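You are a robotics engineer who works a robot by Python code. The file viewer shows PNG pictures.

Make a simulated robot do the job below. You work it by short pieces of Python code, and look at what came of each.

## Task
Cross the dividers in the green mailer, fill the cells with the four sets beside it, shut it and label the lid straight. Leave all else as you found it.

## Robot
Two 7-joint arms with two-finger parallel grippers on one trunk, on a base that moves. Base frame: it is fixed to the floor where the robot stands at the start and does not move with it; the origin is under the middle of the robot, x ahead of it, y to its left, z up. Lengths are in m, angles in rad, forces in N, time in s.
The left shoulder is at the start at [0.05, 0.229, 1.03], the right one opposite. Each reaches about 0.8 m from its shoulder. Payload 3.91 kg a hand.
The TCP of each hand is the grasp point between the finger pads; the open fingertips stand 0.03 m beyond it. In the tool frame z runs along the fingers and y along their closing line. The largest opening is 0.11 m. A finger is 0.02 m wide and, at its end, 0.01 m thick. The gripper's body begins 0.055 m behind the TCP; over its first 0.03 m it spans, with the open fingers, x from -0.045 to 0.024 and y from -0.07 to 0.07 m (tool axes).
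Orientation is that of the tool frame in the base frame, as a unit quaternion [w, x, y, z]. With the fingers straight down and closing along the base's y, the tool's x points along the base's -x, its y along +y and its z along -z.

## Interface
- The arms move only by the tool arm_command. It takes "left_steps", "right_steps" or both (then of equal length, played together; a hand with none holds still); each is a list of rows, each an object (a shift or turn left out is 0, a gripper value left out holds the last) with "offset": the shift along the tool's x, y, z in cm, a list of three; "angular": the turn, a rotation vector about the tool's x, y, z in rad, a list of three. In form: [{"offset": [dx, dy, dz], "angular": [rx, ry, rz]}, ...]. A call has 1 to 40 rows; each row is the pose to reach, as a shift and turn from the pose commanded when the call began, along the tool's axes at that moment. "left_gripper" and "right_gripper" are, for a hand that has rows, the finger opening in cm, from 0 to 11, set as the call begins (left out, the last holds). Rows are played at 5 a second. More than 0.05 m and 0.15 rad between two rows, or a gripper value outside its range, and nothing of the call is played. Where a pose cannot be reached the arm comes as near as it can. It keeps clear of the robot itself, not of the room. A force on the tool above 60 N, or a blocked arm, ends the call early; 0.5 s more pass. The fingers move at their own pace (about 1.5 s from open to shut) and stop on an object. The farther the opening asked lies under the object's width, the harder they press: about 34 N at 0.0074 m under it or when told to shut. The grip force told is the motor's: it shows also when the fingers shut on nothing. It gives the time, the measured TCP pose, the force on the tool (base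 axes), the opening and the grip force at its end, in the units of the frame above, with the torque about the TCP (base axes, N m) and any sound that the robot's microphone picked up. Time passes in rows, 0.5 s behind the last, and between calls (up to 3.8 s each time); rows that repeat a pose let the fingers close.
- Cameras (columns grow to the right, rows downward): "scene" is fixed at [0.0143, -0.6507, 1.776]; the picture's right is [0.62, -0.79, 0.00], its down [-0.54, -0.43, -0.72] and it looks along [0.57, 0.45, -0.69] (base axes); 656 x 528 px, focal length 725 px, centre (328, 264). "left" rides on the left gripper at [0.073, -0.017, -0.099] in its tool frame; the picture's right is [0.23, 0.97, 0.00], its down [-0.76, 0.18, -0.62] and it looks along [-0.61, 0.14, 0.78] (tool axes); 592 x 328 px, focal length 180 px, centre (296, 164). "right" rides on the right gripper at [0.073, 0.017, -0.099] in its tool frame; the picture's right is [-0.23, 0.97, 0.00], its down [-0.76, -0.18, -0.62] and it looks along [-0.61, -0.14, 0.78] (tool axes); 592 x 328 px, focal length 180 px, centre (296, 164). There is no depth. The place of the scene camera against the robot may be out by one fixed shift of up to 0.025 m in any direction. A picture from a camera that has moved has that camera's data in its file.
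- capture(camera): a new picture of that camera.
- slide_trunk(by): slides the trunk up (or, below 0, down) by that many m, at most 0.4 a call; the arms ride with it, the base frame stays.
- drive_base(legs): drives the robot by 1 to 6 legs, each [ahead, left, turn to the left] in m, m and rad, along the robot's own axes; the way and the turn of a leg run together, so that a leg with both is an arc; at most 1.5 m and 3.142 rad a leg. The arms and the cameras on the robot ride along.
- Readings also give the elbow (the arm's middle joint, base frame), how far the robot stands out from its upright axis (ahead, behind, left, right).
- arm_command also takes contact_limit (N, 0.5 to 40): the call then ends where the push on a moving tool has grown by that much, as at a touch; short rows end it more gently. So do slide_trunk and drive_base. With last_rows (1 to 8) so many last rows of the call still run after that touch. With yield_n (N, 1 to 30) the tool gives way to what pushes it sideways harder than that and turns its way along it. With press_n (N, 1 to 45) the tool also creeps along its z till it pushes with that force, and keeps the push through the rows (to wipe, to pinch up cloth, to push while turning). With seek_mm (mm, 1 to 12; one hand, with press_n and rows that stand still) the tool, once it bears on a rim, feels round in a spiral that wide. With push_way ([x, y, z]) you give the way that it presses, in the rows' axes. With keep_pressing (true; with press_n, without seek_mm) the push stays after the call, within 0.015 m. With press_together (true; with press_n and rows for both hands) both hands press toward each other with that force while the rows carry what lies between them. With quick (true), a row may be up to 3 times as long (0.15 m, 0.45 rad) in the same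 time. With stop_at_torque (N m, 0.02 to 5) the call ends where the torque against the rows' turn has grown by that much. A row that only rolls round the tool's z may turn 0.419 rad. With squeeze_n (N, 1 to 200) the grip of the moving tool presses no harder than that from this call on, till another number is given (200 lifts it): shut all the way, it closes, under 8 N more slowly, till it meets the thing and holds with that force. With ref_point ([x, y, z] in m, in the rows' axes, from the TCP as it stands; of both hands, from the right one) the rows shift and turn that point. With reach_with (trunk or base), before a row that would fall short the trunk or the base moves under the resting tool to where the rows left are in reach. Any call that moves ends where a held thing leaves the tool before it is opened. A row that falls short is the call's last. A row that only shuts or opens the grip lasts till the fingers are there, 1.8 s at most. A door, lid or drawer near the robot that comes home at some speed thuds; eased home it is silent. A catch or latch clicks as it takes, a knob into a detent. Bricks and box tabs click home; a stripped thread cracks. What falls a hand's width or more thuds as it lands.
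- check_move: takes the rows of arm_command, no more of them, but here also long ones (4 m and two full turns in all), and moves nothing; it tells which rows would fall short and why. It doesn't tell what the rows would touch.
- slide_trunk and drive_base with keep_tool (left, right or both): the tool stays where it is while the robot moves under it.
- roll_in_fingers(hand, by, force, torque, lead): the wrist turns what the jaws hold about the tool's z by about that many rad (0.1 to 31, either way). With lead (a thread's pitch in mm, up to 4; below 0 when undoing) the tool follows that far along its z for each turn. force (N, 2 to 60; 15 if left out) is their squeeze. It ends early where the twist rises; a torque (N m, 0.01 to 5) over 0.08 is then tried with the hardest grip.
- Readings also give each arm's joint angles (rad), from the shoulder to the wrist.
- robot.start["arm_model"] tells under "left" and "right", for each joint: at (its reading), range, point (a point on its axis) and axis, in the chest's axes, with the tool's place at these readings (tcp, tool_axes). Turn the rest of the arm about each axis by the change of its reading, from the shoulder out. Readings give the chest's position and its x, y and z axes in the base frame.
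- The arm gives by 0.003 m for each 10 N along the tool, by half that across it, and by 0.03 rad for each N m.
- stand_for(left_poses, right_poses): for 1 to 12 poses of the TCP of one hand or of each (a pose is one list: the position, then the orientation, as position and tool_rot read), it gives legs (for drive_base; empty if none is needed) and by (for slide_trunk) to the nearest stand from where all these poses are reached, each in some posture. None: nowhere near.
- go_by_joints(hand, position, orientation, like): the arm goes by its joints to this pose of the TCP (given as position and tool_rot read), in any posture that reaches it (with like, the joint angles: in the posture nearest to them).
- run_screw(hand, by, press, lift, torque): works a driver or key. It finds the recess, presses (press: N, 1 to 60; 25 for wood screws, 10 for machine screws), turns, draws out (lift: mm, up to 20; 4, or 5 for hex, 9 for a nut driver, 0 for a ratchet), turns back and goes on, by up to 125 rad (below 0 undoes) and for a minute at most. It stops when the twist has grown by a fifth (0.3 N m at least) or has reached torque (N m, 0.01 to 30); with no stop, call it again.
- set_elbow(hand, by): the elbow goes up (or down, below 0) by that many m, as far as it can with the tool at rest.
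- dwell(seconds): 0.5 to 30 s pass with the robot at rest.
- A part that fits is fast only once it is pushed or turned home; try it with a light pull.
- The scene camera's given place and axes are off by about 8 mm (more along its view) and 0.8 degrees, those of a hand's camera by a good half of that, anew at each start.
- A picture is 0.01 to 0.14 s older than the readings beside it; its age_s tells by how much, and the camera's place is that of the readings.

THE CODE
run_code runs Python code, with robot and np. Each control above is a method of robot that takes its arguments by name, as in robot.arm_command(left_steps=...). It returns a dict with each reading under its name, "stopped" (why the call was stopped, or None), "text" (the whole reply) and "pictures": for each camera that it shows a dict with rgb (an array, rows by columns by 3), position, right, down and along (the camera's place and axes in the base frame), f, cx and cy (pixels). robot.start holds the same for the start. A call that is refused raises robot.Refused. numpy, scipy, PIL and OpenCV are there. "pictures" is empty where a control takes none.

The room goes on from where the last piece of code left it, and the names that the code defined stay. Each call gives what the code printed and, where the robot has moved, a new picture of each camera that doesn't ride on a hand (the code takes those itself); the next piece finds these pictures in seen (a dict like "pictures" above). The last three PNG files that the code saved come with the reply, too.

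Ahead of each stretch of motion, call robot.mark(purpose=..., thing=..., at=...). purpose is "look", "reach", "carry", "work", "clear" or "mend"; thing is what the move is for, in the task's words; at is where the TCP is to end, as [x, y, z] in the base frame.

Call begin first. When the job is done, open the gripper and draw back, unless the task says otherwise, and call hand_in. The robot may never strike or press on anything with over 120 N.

Request:
begin()

```text
The code runs in /workdir/runs/start0.
t: 0.0
left_position: [0.4156, 0.0233, 1.0206]
left_tool_rot: [0.0, -0.001, 1.0, 0.0]
left_ft_force: [-0.3, 1.1, 0.4]
left_torque: [0.0, -0.02, 0.03]
left_gripper_width: 0.1098
left_finger_force: 0.1
left_joint angles: [1.712, 0.244, -1.159, 1.581, 1.728, -2.011, 1.403]
left_elbow: [0.3516, 0.2864, 1.0801]
right_position: [0.3171, -0.2688, 1.0135]
right_tool_rot: [-0.001, -0.001, 1.0, 0.0]
right_ft_force: [-0.4, 0.6, 0.6]
right_torque: [0.0, -0.02, 0.0]
right_gripper_width: 0.1098
right_finger_force: 0.0
right_joint angles: [-0.15, 2.211, 0.545, 2.168, -0.86, 1.473, -2.353]
right_elbow: [0.0966, -0.4702, 1.2197]
trunk travel left (down, up): [-0.25, 0.253]
robot x, y, heading: [-0.0, 0.002, -0.001]
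stands out: [0.461, 0.295, 0.352, 0.545]
chest position: [0.0002, 0.0003, 1.03]
chest axes: [[1.0, 0.0, 0.0], [0.0, 1.0, 0.0], [0.0, 0.0, 1.0]]
at 0 s; pictures: scene
```

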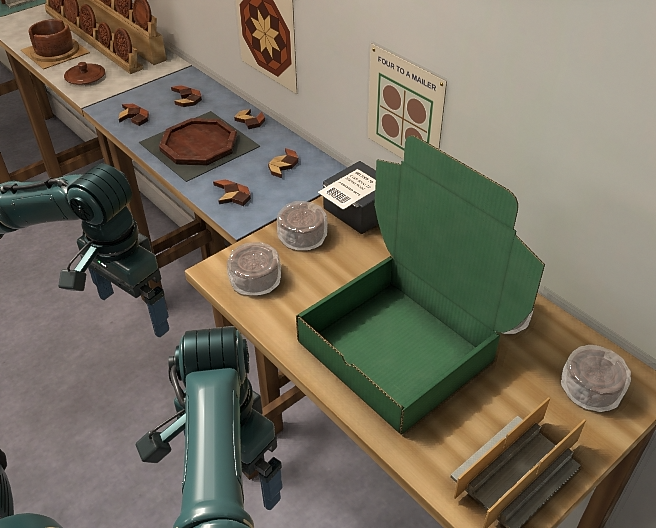

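```python
from PIL import Image
import cv2, json
print(robot.start.keys())
for k,v in robot.start.items():
    if k not in ('pictures','text'): print(k, v)
print(robot.start['text'])
pics={}
for c in ['scene','left','right']:
    r=robot.capture(camera=c)
    p=r['pictures'][c]; pics[c]=p
    print(c,{k:v for k,v in p.items() if k!='rgb'})
def save(p,name,box=None,s=2):
    im=Image.fromarray(np.asarray(p['rgb'] if isinstance(p,dict) else p).astype(np.uint8))
    if box: im=im.crop(box)
    im=im.resize((int(im.width*s),int(im.height*s)),Image.LANCZOS)
    im.save(name)
save(pics['scene'],'a.png',(180,100,656,528),3)
save(pics['left'],'b.png',None,2)
save(pics['right'],'c.png',None,2)
```

```text
dict_keys(['stopped', 'text', 't', 'left_position', 'left_tool_rot', 'left_ft_force', 'left_torque', 'left_gripper_width', 'left_finger_force', 'left_joint angles', 'left_elbow', 'right_position', 'right_tool_rot', 'right_ft_force', 'right_torque', 'right_gripper_width', 'right_finger_force', 'right_joint angles', 'right_elbow', 'trunk travel left (down, up)', 'robot x, y, heading', 'stands out', 'chest position', 'chest axes', 'pictures', 'arm_model'])
stopped None
t 0.0
left_position [0.4156, 0.0233, 1.0206]
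left_tool_rot [0.0, -0.001, 1.0, 0.0]
left_ft_force [-0.3, 1.1, 0.4]
left_torque [0.0, -0.02, 0.03]
left_gripper_width 0.1098
left_finger_force 0.1
left_joint angles [1.712, 0.244, -1.159, 1.581, 1.728, -2.011, 1.403]
left_elbow [0.3516, 0.2864, 1.0801]
right_position [0.3171, -0.2688, 1.0135]
right_tool_rot [-0.001, -0.001, 1.0, 0.0]
right_ft_force [-0.4, 0.6, 0.6]
right_torque [0.0, -0.02, 0.0]
right_gripper_width 0.1098
right_finger_force 0.0
right_joint angles [-0.15, 2.211, 0.545, 2.168, -0.86, 1.473, -2.353]
right_elbow [0.0966, -0.4702, 1.2197]
trunk travel left (down, up) [-0.25, 0.253]
robot x, y, heading [-0.0, 0.002, -0.001]
stands out [0.461, 0.295, 0.352, 0.545]
chest position [0.0002, 0.0003, 1.03]
chest axes [[1.0, 0.0, 0.0], [0.0, 1.0, 0.0], [0.0, 0.0, 1.0]]
arm_model {'left': {'at': [1.71252, 0.24417, -1.15977, 1.58127, 1.72805, -2.0101, 1.40307], 'range': [[-1.15192, 2.96706], [-0.40143, 2.56563], [-2.56563, 2.56563], [0.03491, 2.51327], [-2.86234, 2.86234], [-2.00713, 2.00713], [-3.00197, 3.00197]], 'point': [[0.05, 0.1646, 0.0], [0.05, 0.229, 0.0], [0.1393, 0.2515, 0.0128], [0.351, 0.2861, 0.051], [0.385, 0.2052, 0.0947], [0.4161, 0.0232, 0.1815], [0.4161, 0.0232, 0.1265]], 'axis': [[0.0, -1.0, 0.0], [-0.1413, 0.0, 0.99], [-0.9606, -0.2417, -0.1371], [0.2252, -0.3877, -0.8939], [-0.1528, 0.892, -0.4254], [-0.9857, -0.1687, 0.0001], [0.0001, 0.0002, 1.0]], 'slides': [False, False, False, False, False, False, False], 'tcp': [0.4161, 0.0232, -0.0085], 'tool_axes': [[-1.0, -0.0018, 0.0001], [-0.0018, 1.0, -0.0002], [-0.0001, -0.0002, -1.0]]}, 'right': {'at': [-0.14957, 2.21133, 0.54437, 2.16787, -0.86115, 1.47253, -2.35235], 'range': [[-1.15192, 2.96706], [-0.40143, 2.56563], [-2.56563, 2.56563], [0.03491, 2.51327], [-2.86234, 2.86234], [-2.00713, 2.00713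], [-3.00197, 3.00197]], 'point': [[0.05, -0.1646, 0.0], [0.05, -0.229, 0.0], [0.0583, -0.3036, 0.055], [0.0958, -0.4714, 0.1888], [0.1747, -0.4133, 0.1924], [0.3176, -0.2691, 0.1724], [0.3176, -0.2691, 0.1174]], 'axis': [[0.0, -1.0, 0.0], [-0.9888, 0.0, 0.1491], [0.0891, -0.8018, 0.5909], [-0.4099, 0.5112, 0.7554], [0.7007, 0.7067, -0.098], [-0.7101, 0.7041, 0.0008], [-0.0004, 0.0007, -1.0]], 'slides': [False, False, False, False, False, False, False], 'tcp': [0.3176, -0.269, -0.0176], 'tool_axes': [[-1.0, -0.0004, 0.0004], [-0.0004, 1.0, 0.0007], [-0.0004, 0.0007, -1.0]]}}
t: 0.0
left_position: [0.4156, 0.0233, 1.0206]
left_tool_rot: [0.0, -0.001, 1.0, 0.0]
left_ft_force: [-0.3, 1.1, 0.4]
left_torque: [0.0, -0.02, 0.03]
left_gripper_width: 0.1098
left_finger_force: 0.1
left_joint angles: [1.712, 0.244, -1.159, 1.581, 1.728, -2.011, 1.403]
left_elbow: [0.3516, 0.2864, 1.0801]
right_position: [0.3171, -0.2688, 1.0135]
right_tool_rot: [-0.001, -0.001, 1.0, 0.0]
right_ft_force: [-0.4, 0.6, 0.6]
right_torque: [0.0, -0.02, 0.0]
right_gripper_width: 0.1098
right_finger_force: 0.0
right_joint angles: [-0.15, 2.211, 0.545, 2.168, -0.86, 1.473, -2.353]
right_elbow: [0.0966, -0.4702, 1.2197]
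trunk travel left (down, up): [-0.25, 0.253]
robot x, y, heading: [-0.0, 0.002, -0.001]
stands out: [0.461, 0.295, 0.352, 0.545]
chest position: [0.0002, 0.0003, 1.03]
chest axes: [[1.0, 0.0, 0.0], [0.0, 1.0, 0.0], [0.0, 0.0, 1.0]]
scene {'position': array([ 0.0143, -0.6507,  1.776 ]), 'right': array([ 0.6189, -0.7855,  0.    ]), 'down': array([-0.5434, -0.4281, -0.7221]), 'along': array([ 0.5672,  0.4469, -0.6918]), 'f': 725.3, 'cx': 328.0, 'cy': 264.0, 'age_s': 0.118}
left {'position': array([0.343 , 0.0048, 1.1208]), 'right': array([-0.2279,  0.9736,  0.    ]), 'down': array([0.7612, 0.1782, 0.6235]), 'along': array([ 0.6071,  0.1421, -0.7818]), 'f': 180.1, 'cx': 296.0, 'cy': 164.0, 'age_s': 0.095}
right {'position': array([ 0.245 , -0.2513,  1.1107]), 'right': array([ 2.270e-01,  9.739e-01, -3.000e-04]), 'down': array([ 0.762 , -0.1774,  0.6227]), 'along': array([ 0.6064, -0.1415, -0.7825]), 'f': 180.1, 'cx': 296.0, 'cy': 164.0, 'age_s': 0.101}
at 0 s; pictures: a.png, b.png, c.png
```

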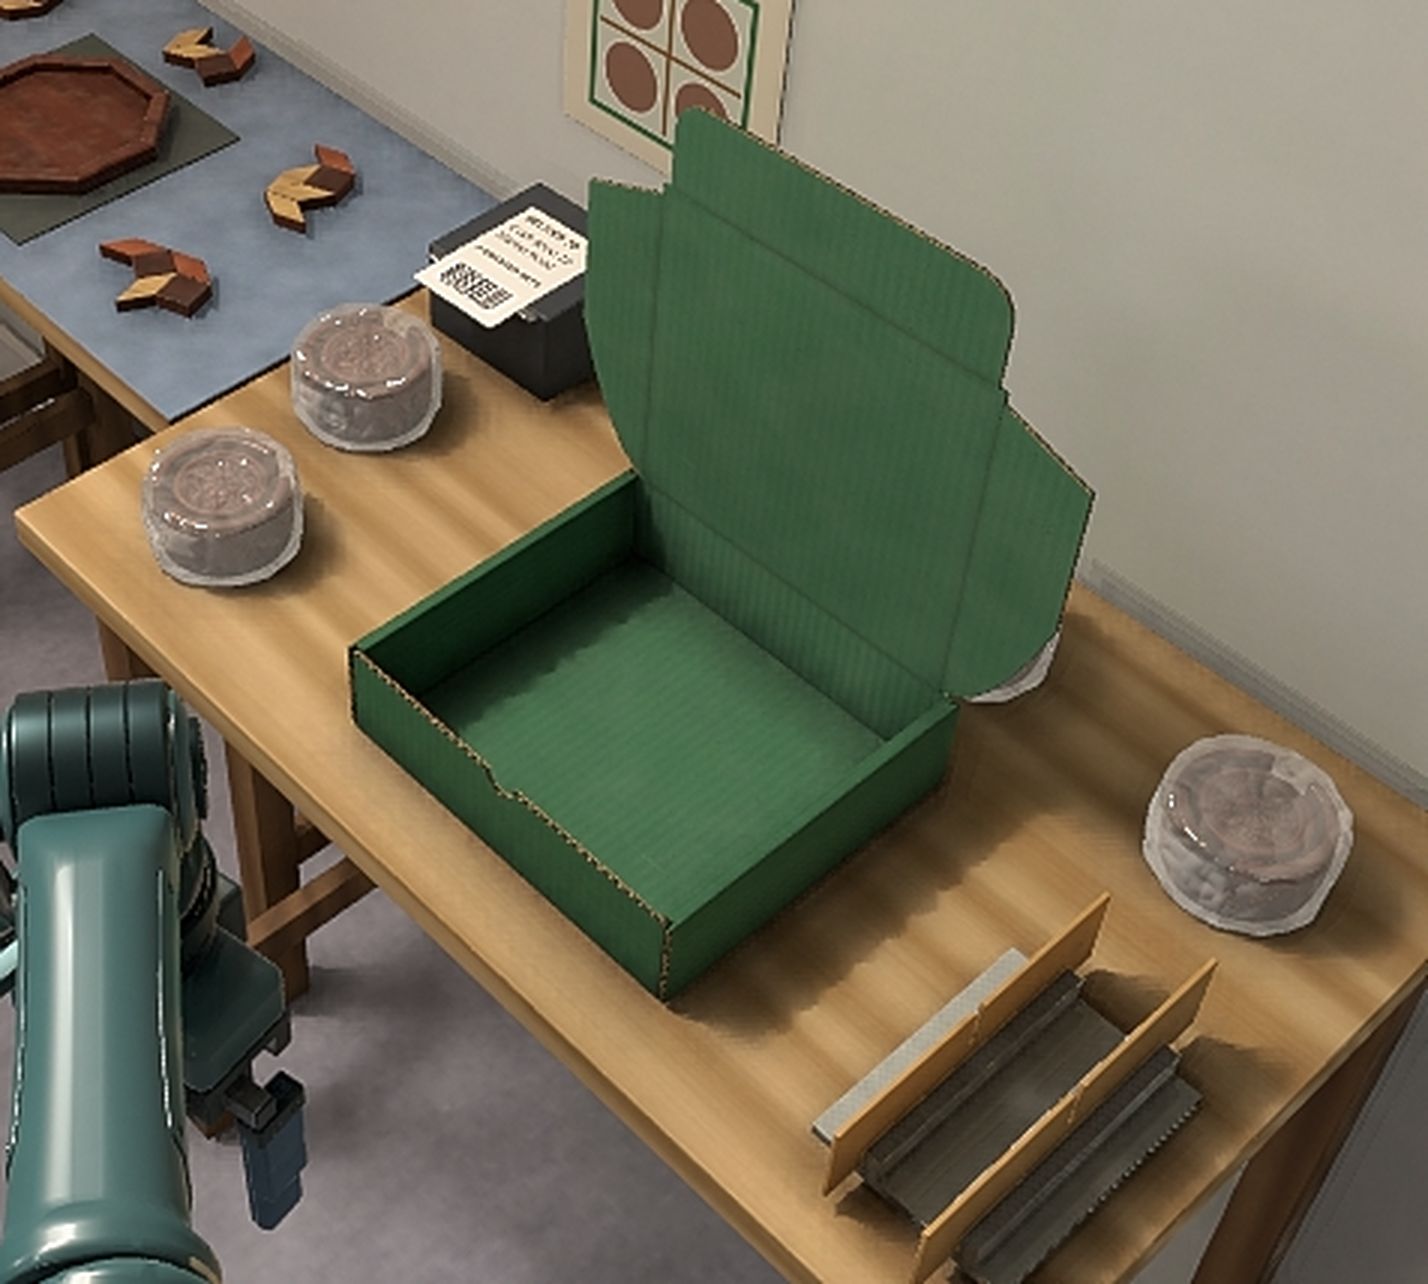

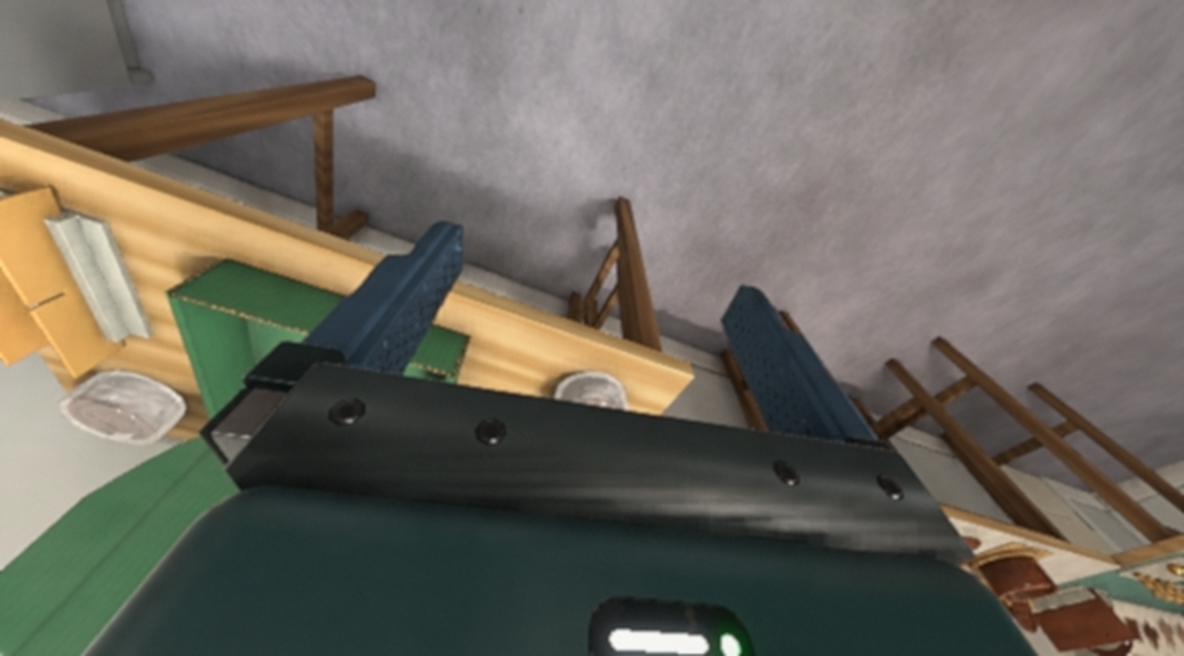

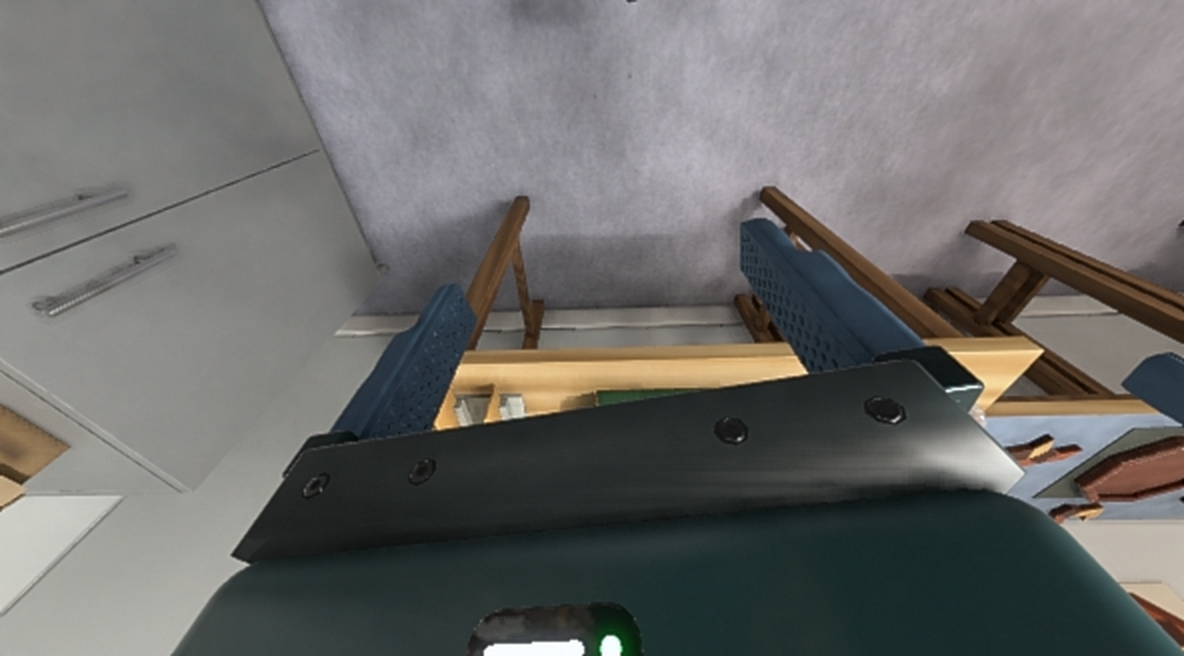

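```python
S0=pics['scene']; L0=pics['left']; R0=pics['right']
save(S0,'a.png',(430,370,610,528),7)
save(S0,'b.png',(290,130,420,250),9)
save(S0,'c.png',(350,30,470,170),7)
```

```text
at 0 s; pictures: a.png, b.png, c.png
```

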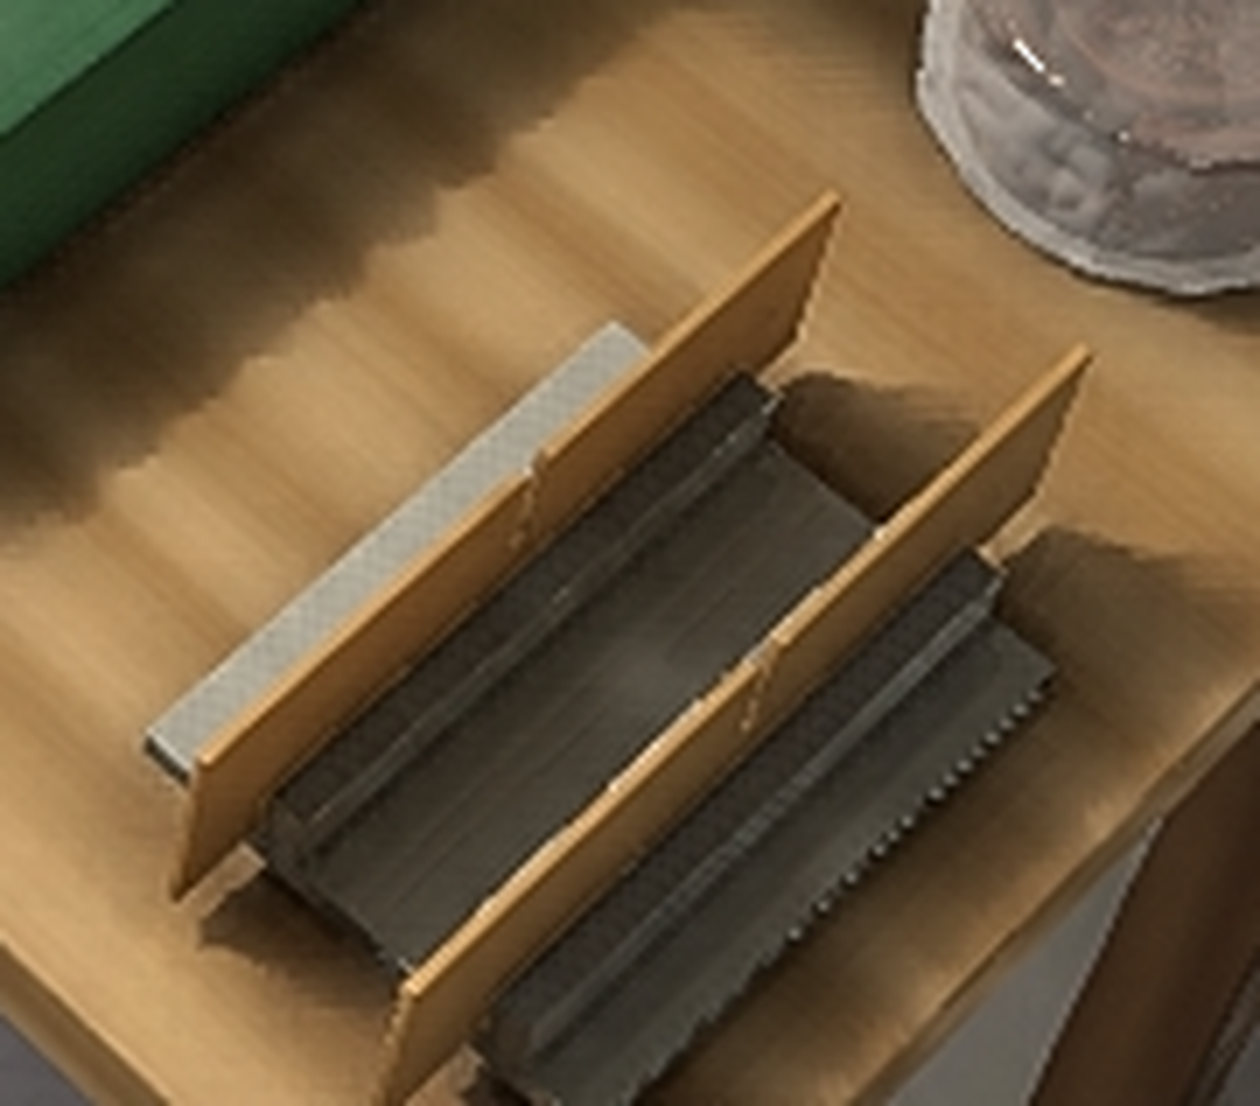

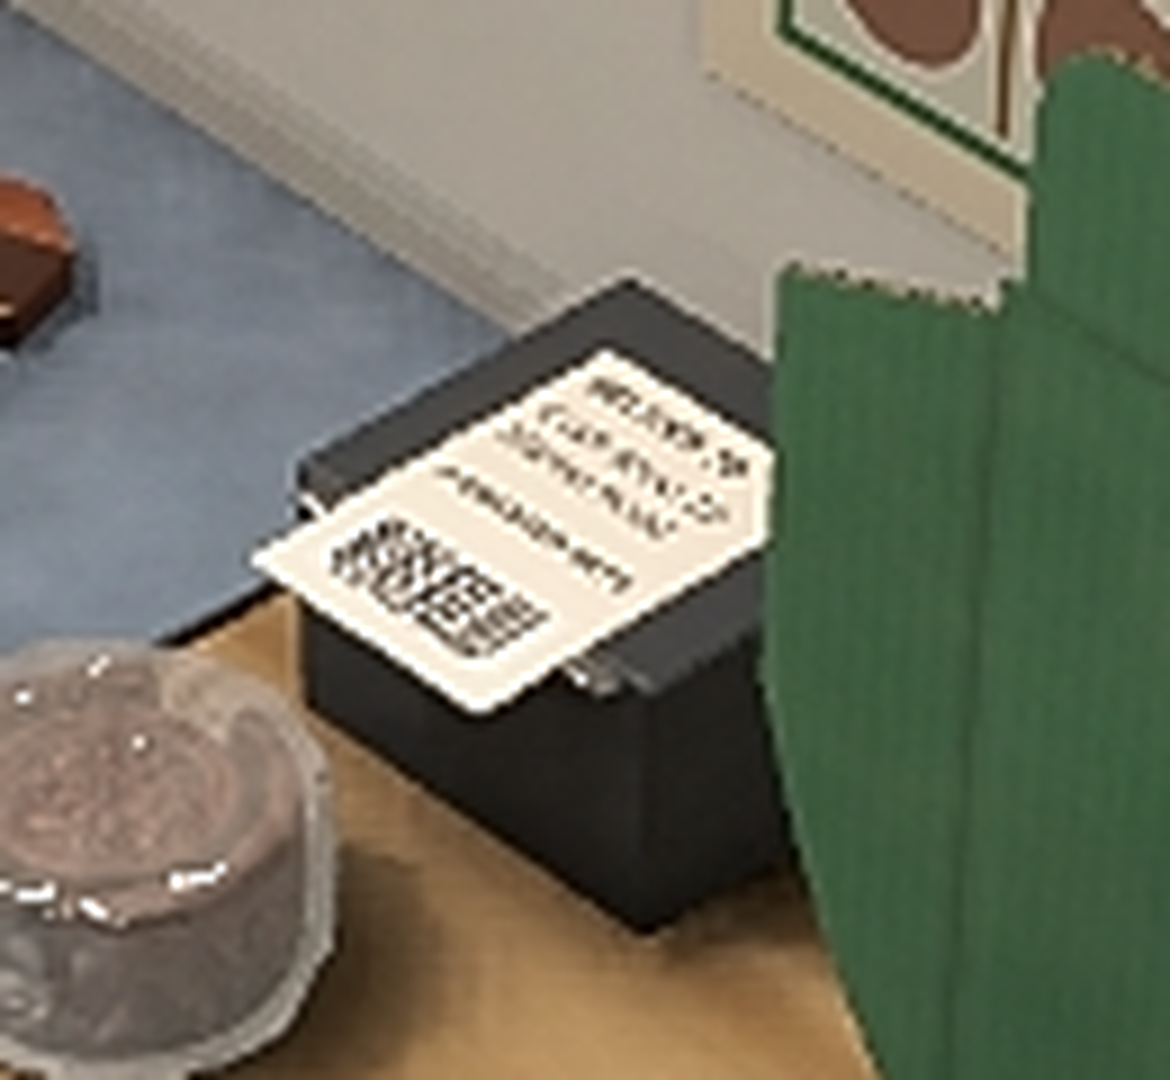

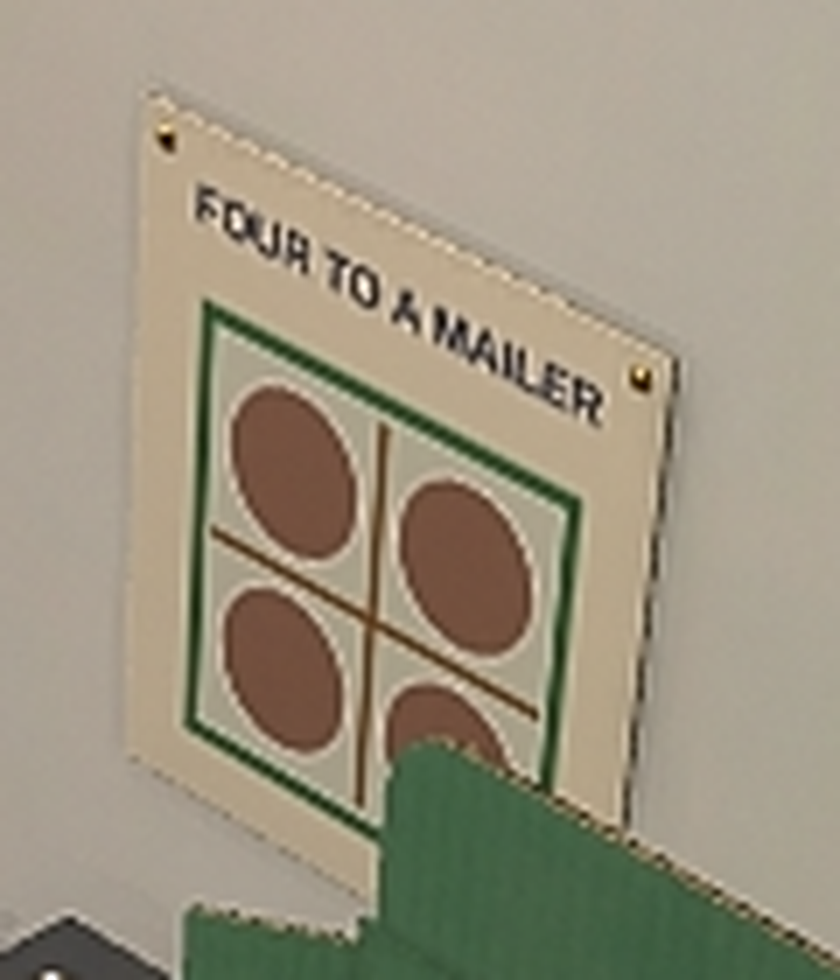

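```python
from scipy.spatial.transform import Rotation as Rot
def ray(p,u,v):
    d=np.array(p['along'])+np.array(p['right'])*(u-p['cx'])/p['f']+np.array(p['down'])*(v-p['cy'])/p['f']
    return np.array(p['position']),d/np.linalg.norm(d)
def onz(p,u,v,z):
    o,d=ray(p,u,v); return o+d*(z-o[2])/d[2]
def onplane(p,u,v,p0,n):
    o,d=ray(p,u,v); return o+d*np.dot(np.array(p0)-o,n)/np.dot(d,n)
def proj(p,X):
    X=np.array(X,float)-np.array(p['position']); z=X@np.array(p['along'])
    return np.stack([p['cx']+p['f']*(X@np.array(p['right']))/z,p['cy']+p['f']*(X@np.array(p['down']))/z],-1)
def tri(*obs):
    A=np.zeros((3,3));b=np.zeros(3)
    for p,u,v in obs:
        o,d=ray(p,u,v);M=np.eye(3)-np.outer(d,d);A+=M;b+=M@o
    X=np.linalg.solve(A,b)
    err=[np.linalg.norm(np.cross(X-ray(p,u,v)[0],ray(p,u,v)[1])) for p,u,v in obs]
    return X.round(4),np.round(err,4)
from PIL import ImageDraw
def zoom(p,name,box,s,pts=None,lines=None,grid=10,gam=1.0):
    a=np.asarray(p['rgb']).astype(float)
    a=(255*(a/255)**gam).astype(np.uint8)
    im=Image.fromarray(a).crop(box); im=im.resize((int(im.width*s),int(im.height*s)),Image.BICUBIC)
    d=ImageDraw.Draw(im)
    # pixel coordinate u : continuous, pixel i covers [i,i+1]
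    if grid:
        for u in range(-(-box[0]//grid)*grid,box[2],grid):
            x=(u-box[0])*s; d.line([(x,0),(x,6)],fill=(255,255,0)); d.text((x+2,6),str(u),fill=(255,255,0))
        for v in range(-(-box[1]//grid)*grid,box[3],grid):
            y=(v-box[1])*s; d.line([(0,y),(6,y)],fill=(255,255,0)); d.text((8,y-4),str(v),fill=(255,255,0))
    f=lambda X:tuple((proj(p,X)-np.array(box[:2]))*s)
    for X in (pts or []):
        x,y=f(X); d.ellipse([x-3,y-3,x+3,y+3],outline=(255,0,0))
    for Ln in (lines or []):
        d.line([f(X) for X in Ln],fill=(255,0,255))
    im.save(name)
zoom(L0,'a.png',(0,80,130,230),8)
zoom(S0,'b.png',(280,240,520,445),6)
zoom(R0,'c.png',(210,160,540,230),4)
print(tri((S0,185.5,271),(L0,346,185),(R0,521.5,175)))
print(tri((S0,402,432),(L0,114,130)))
print(tri((S0,402.5,407),(L0,84,146.5)))
print(tri((S0,298,316),(L0,229,187)))
```

```text
(array([0.6382, 0.1999, 0.7918]), array([0.0073, 0.006 , 0.005 ]))
(array([ 0.6097, -0.336 ,  0.7691]), array([0.0036, 0.0036]))
(array([ 0.6054, -0.3335,  0.8404]), array([0.0033, 0.0033]))
(array([ 0.6586, -0.0771,  0.8326]), array([0.0059, 0.0059]))
at 0 s; pictures: a.png, b.png, c.png
```

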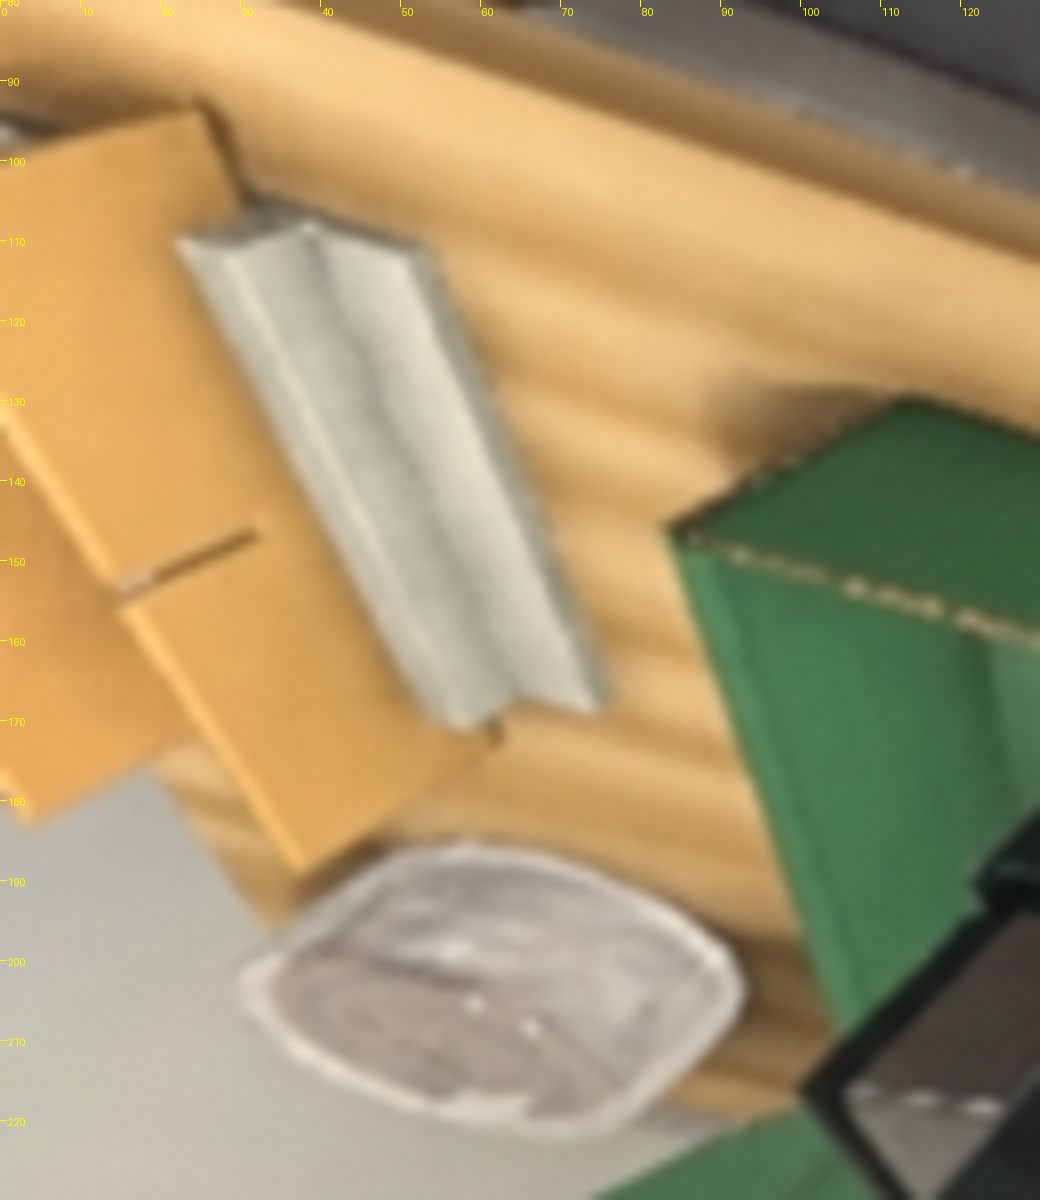

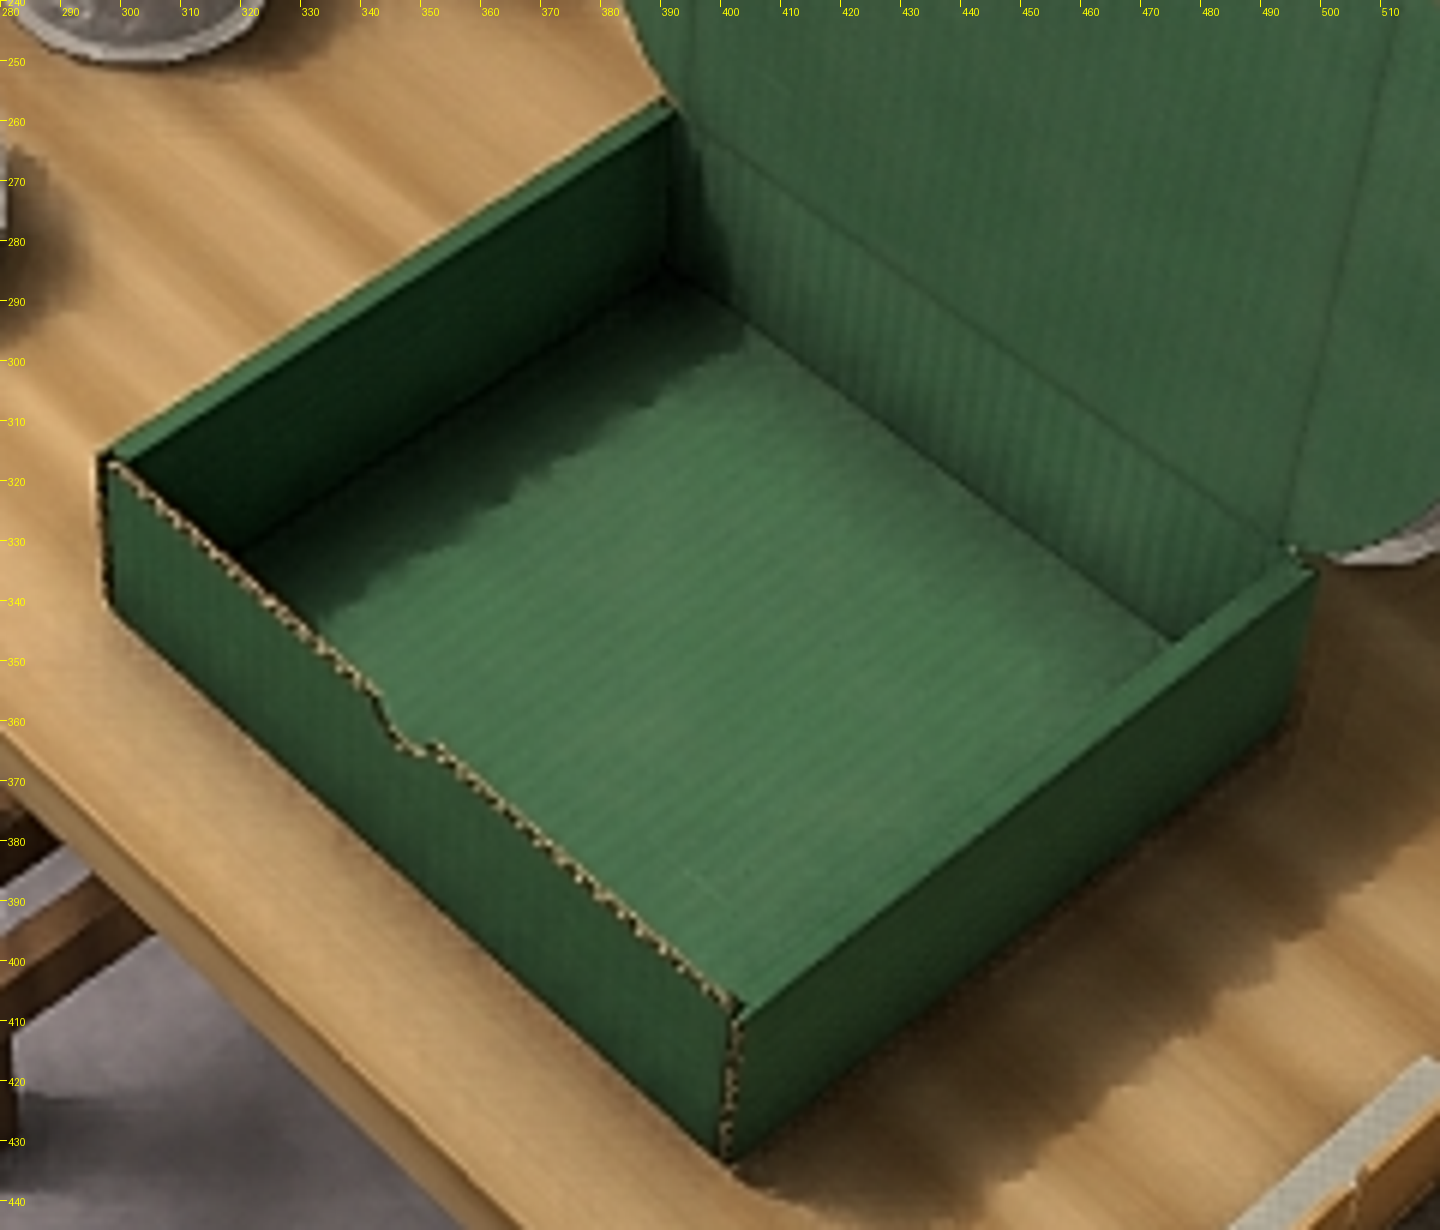

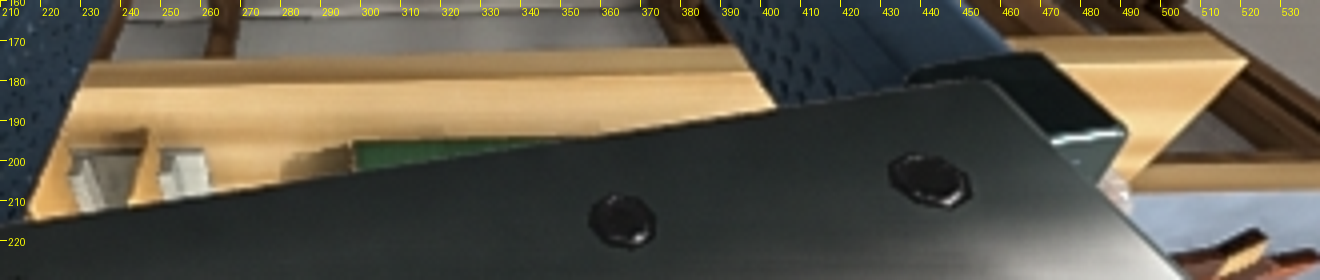

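```python
np.set_printoptions(precision=4,suppress=True,linewidth=150)
for zt in (0.77,0.78):
  print('zt',zt)
  for n,(u,v) in dict(tableFL=(185.5,271),tableF=(280,361),tableF2=(367,445),tableBR=(656,430),tableR=(553,528),tableBack=(545,288),tableBack2=(656,372),boxFLb=(298,341),boxFRb=(401,434.5),boxBRb=(495,360),innerBL=(391,285),disp1=(324,208.5),disp2=(362,234)).items():
    print(n,onz(S0,u,v,zt))
  for h in (0.07,):
    for n,(u,v) in dict(FL=(296.5,315.5),FR=(403.5,410),BR=(499.5,335),BL=(390.5,256),d1a=(459.5,478.5),d1b=(549.5,398),d2a=(488.5,511.5),d2b=(585,420)).items():
        print(h,n,onz(S0,u,v,zt+h))
zoom(S0,'a.png',(360,120,560,345),6)
zoom(S0,'b.png',(215,190,345,305),9)
zoom(S0,'c.png',(490,290,650,425),8)
```

```text
zt 0.77
tableFL [0.6483 0.2089 0.77  ]
tableF [ 0.5931 -0.0872  0.77  ]
tableF2 [ 0.5506 -0.3071  0.77  ]
tableBR [ 0.8626 -0.6581  0.77  ]
tableR [ 0.6059 -0.6007  0.77  ]
tableBack [ 1.0466 -0.3728  0.77  ]
tableBack2 [ 0.9786 -0.6155  0.77  ]
boxFLb [ 0.6478 -0.0826  0.77  ]
boxFRb [ 0.6002 -0.3387  0.77  ]
boxBRb [ 0.8292 -0.3832  0.77  ]
innerBL [ 0.8686 -0.1337  0.77  ]
disp1 [0.971  0.1142 0.77  ]
disp2 [ 0.9546 -0.0006  0.77  ]
0.07 FL [ 0.6463 -0.0831  0.84  ]
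0.07 FR [ 0.5982 -0.3388  0.84  ]
0.07 BR [ 0.8249 -0.3815  0.84  ]
0.07 BL [ 0.8719 -0.1252  0.84  ]
0.07 d1a [ 0.5506 -0.4668  0.84  ]
0.07 d1b [ 0.7582 -0.5056  0.84  ]
0.07 d2a [ 0.5318 -0.524   0.84  ]
0.07 d2b [ 0.7542 -0.5662  0.84  ]
zt 0.78
tableFL [0.642  0.2004 0.78  ]
tableF [ 0.5873 -0.0928  0.78  ]
tableF2 [ 0.5453 -0.3105  0.78  ]
tableBR [ 0.8542 -0.658   0.78  ]
tableR [ 0.6    -0.6012  0.78  ]
tableBack [ 1.0363 -0.3755  0.78  ]
tableBack2 [ 0.969  -0.6159  0.78  ]
boxFLb [ 0.6415 -0.0883  0.78  ]
boxFRb [ 0.5944 -0.3418  0.78  ]
boxBRb [ 0.8211 -0.3858  0.78  ]
innerBL [ 0.8601 -0.1388  0.78  ]
disp1 [0.9615 0.1066 0.78  ]
disp2 [ 0.9452 -0.007   0.78  ]
0.07 FL [ 0.6396 -0.0892  0.85  ]
0.07 FR [ 0.592  -0.3421  0.85  ]
0.07 BR [ 0.8163 -0.3844  0.85  ]
0.07 BL [ 0.8627 -0.1308  0.85  ]
0.07 d1a [ 0.5448 -0.4688  0.85  ]
0.07 d1b [ 0.7502 -0.5072  0.85  ]
0.07 d2a [ 0.5263 -0.5254  0.85  ]
0.07 d2b [ 0.7463 -0.5671  0.85  ]
at 0 s; pictures: a.png, b.png, c.png
```

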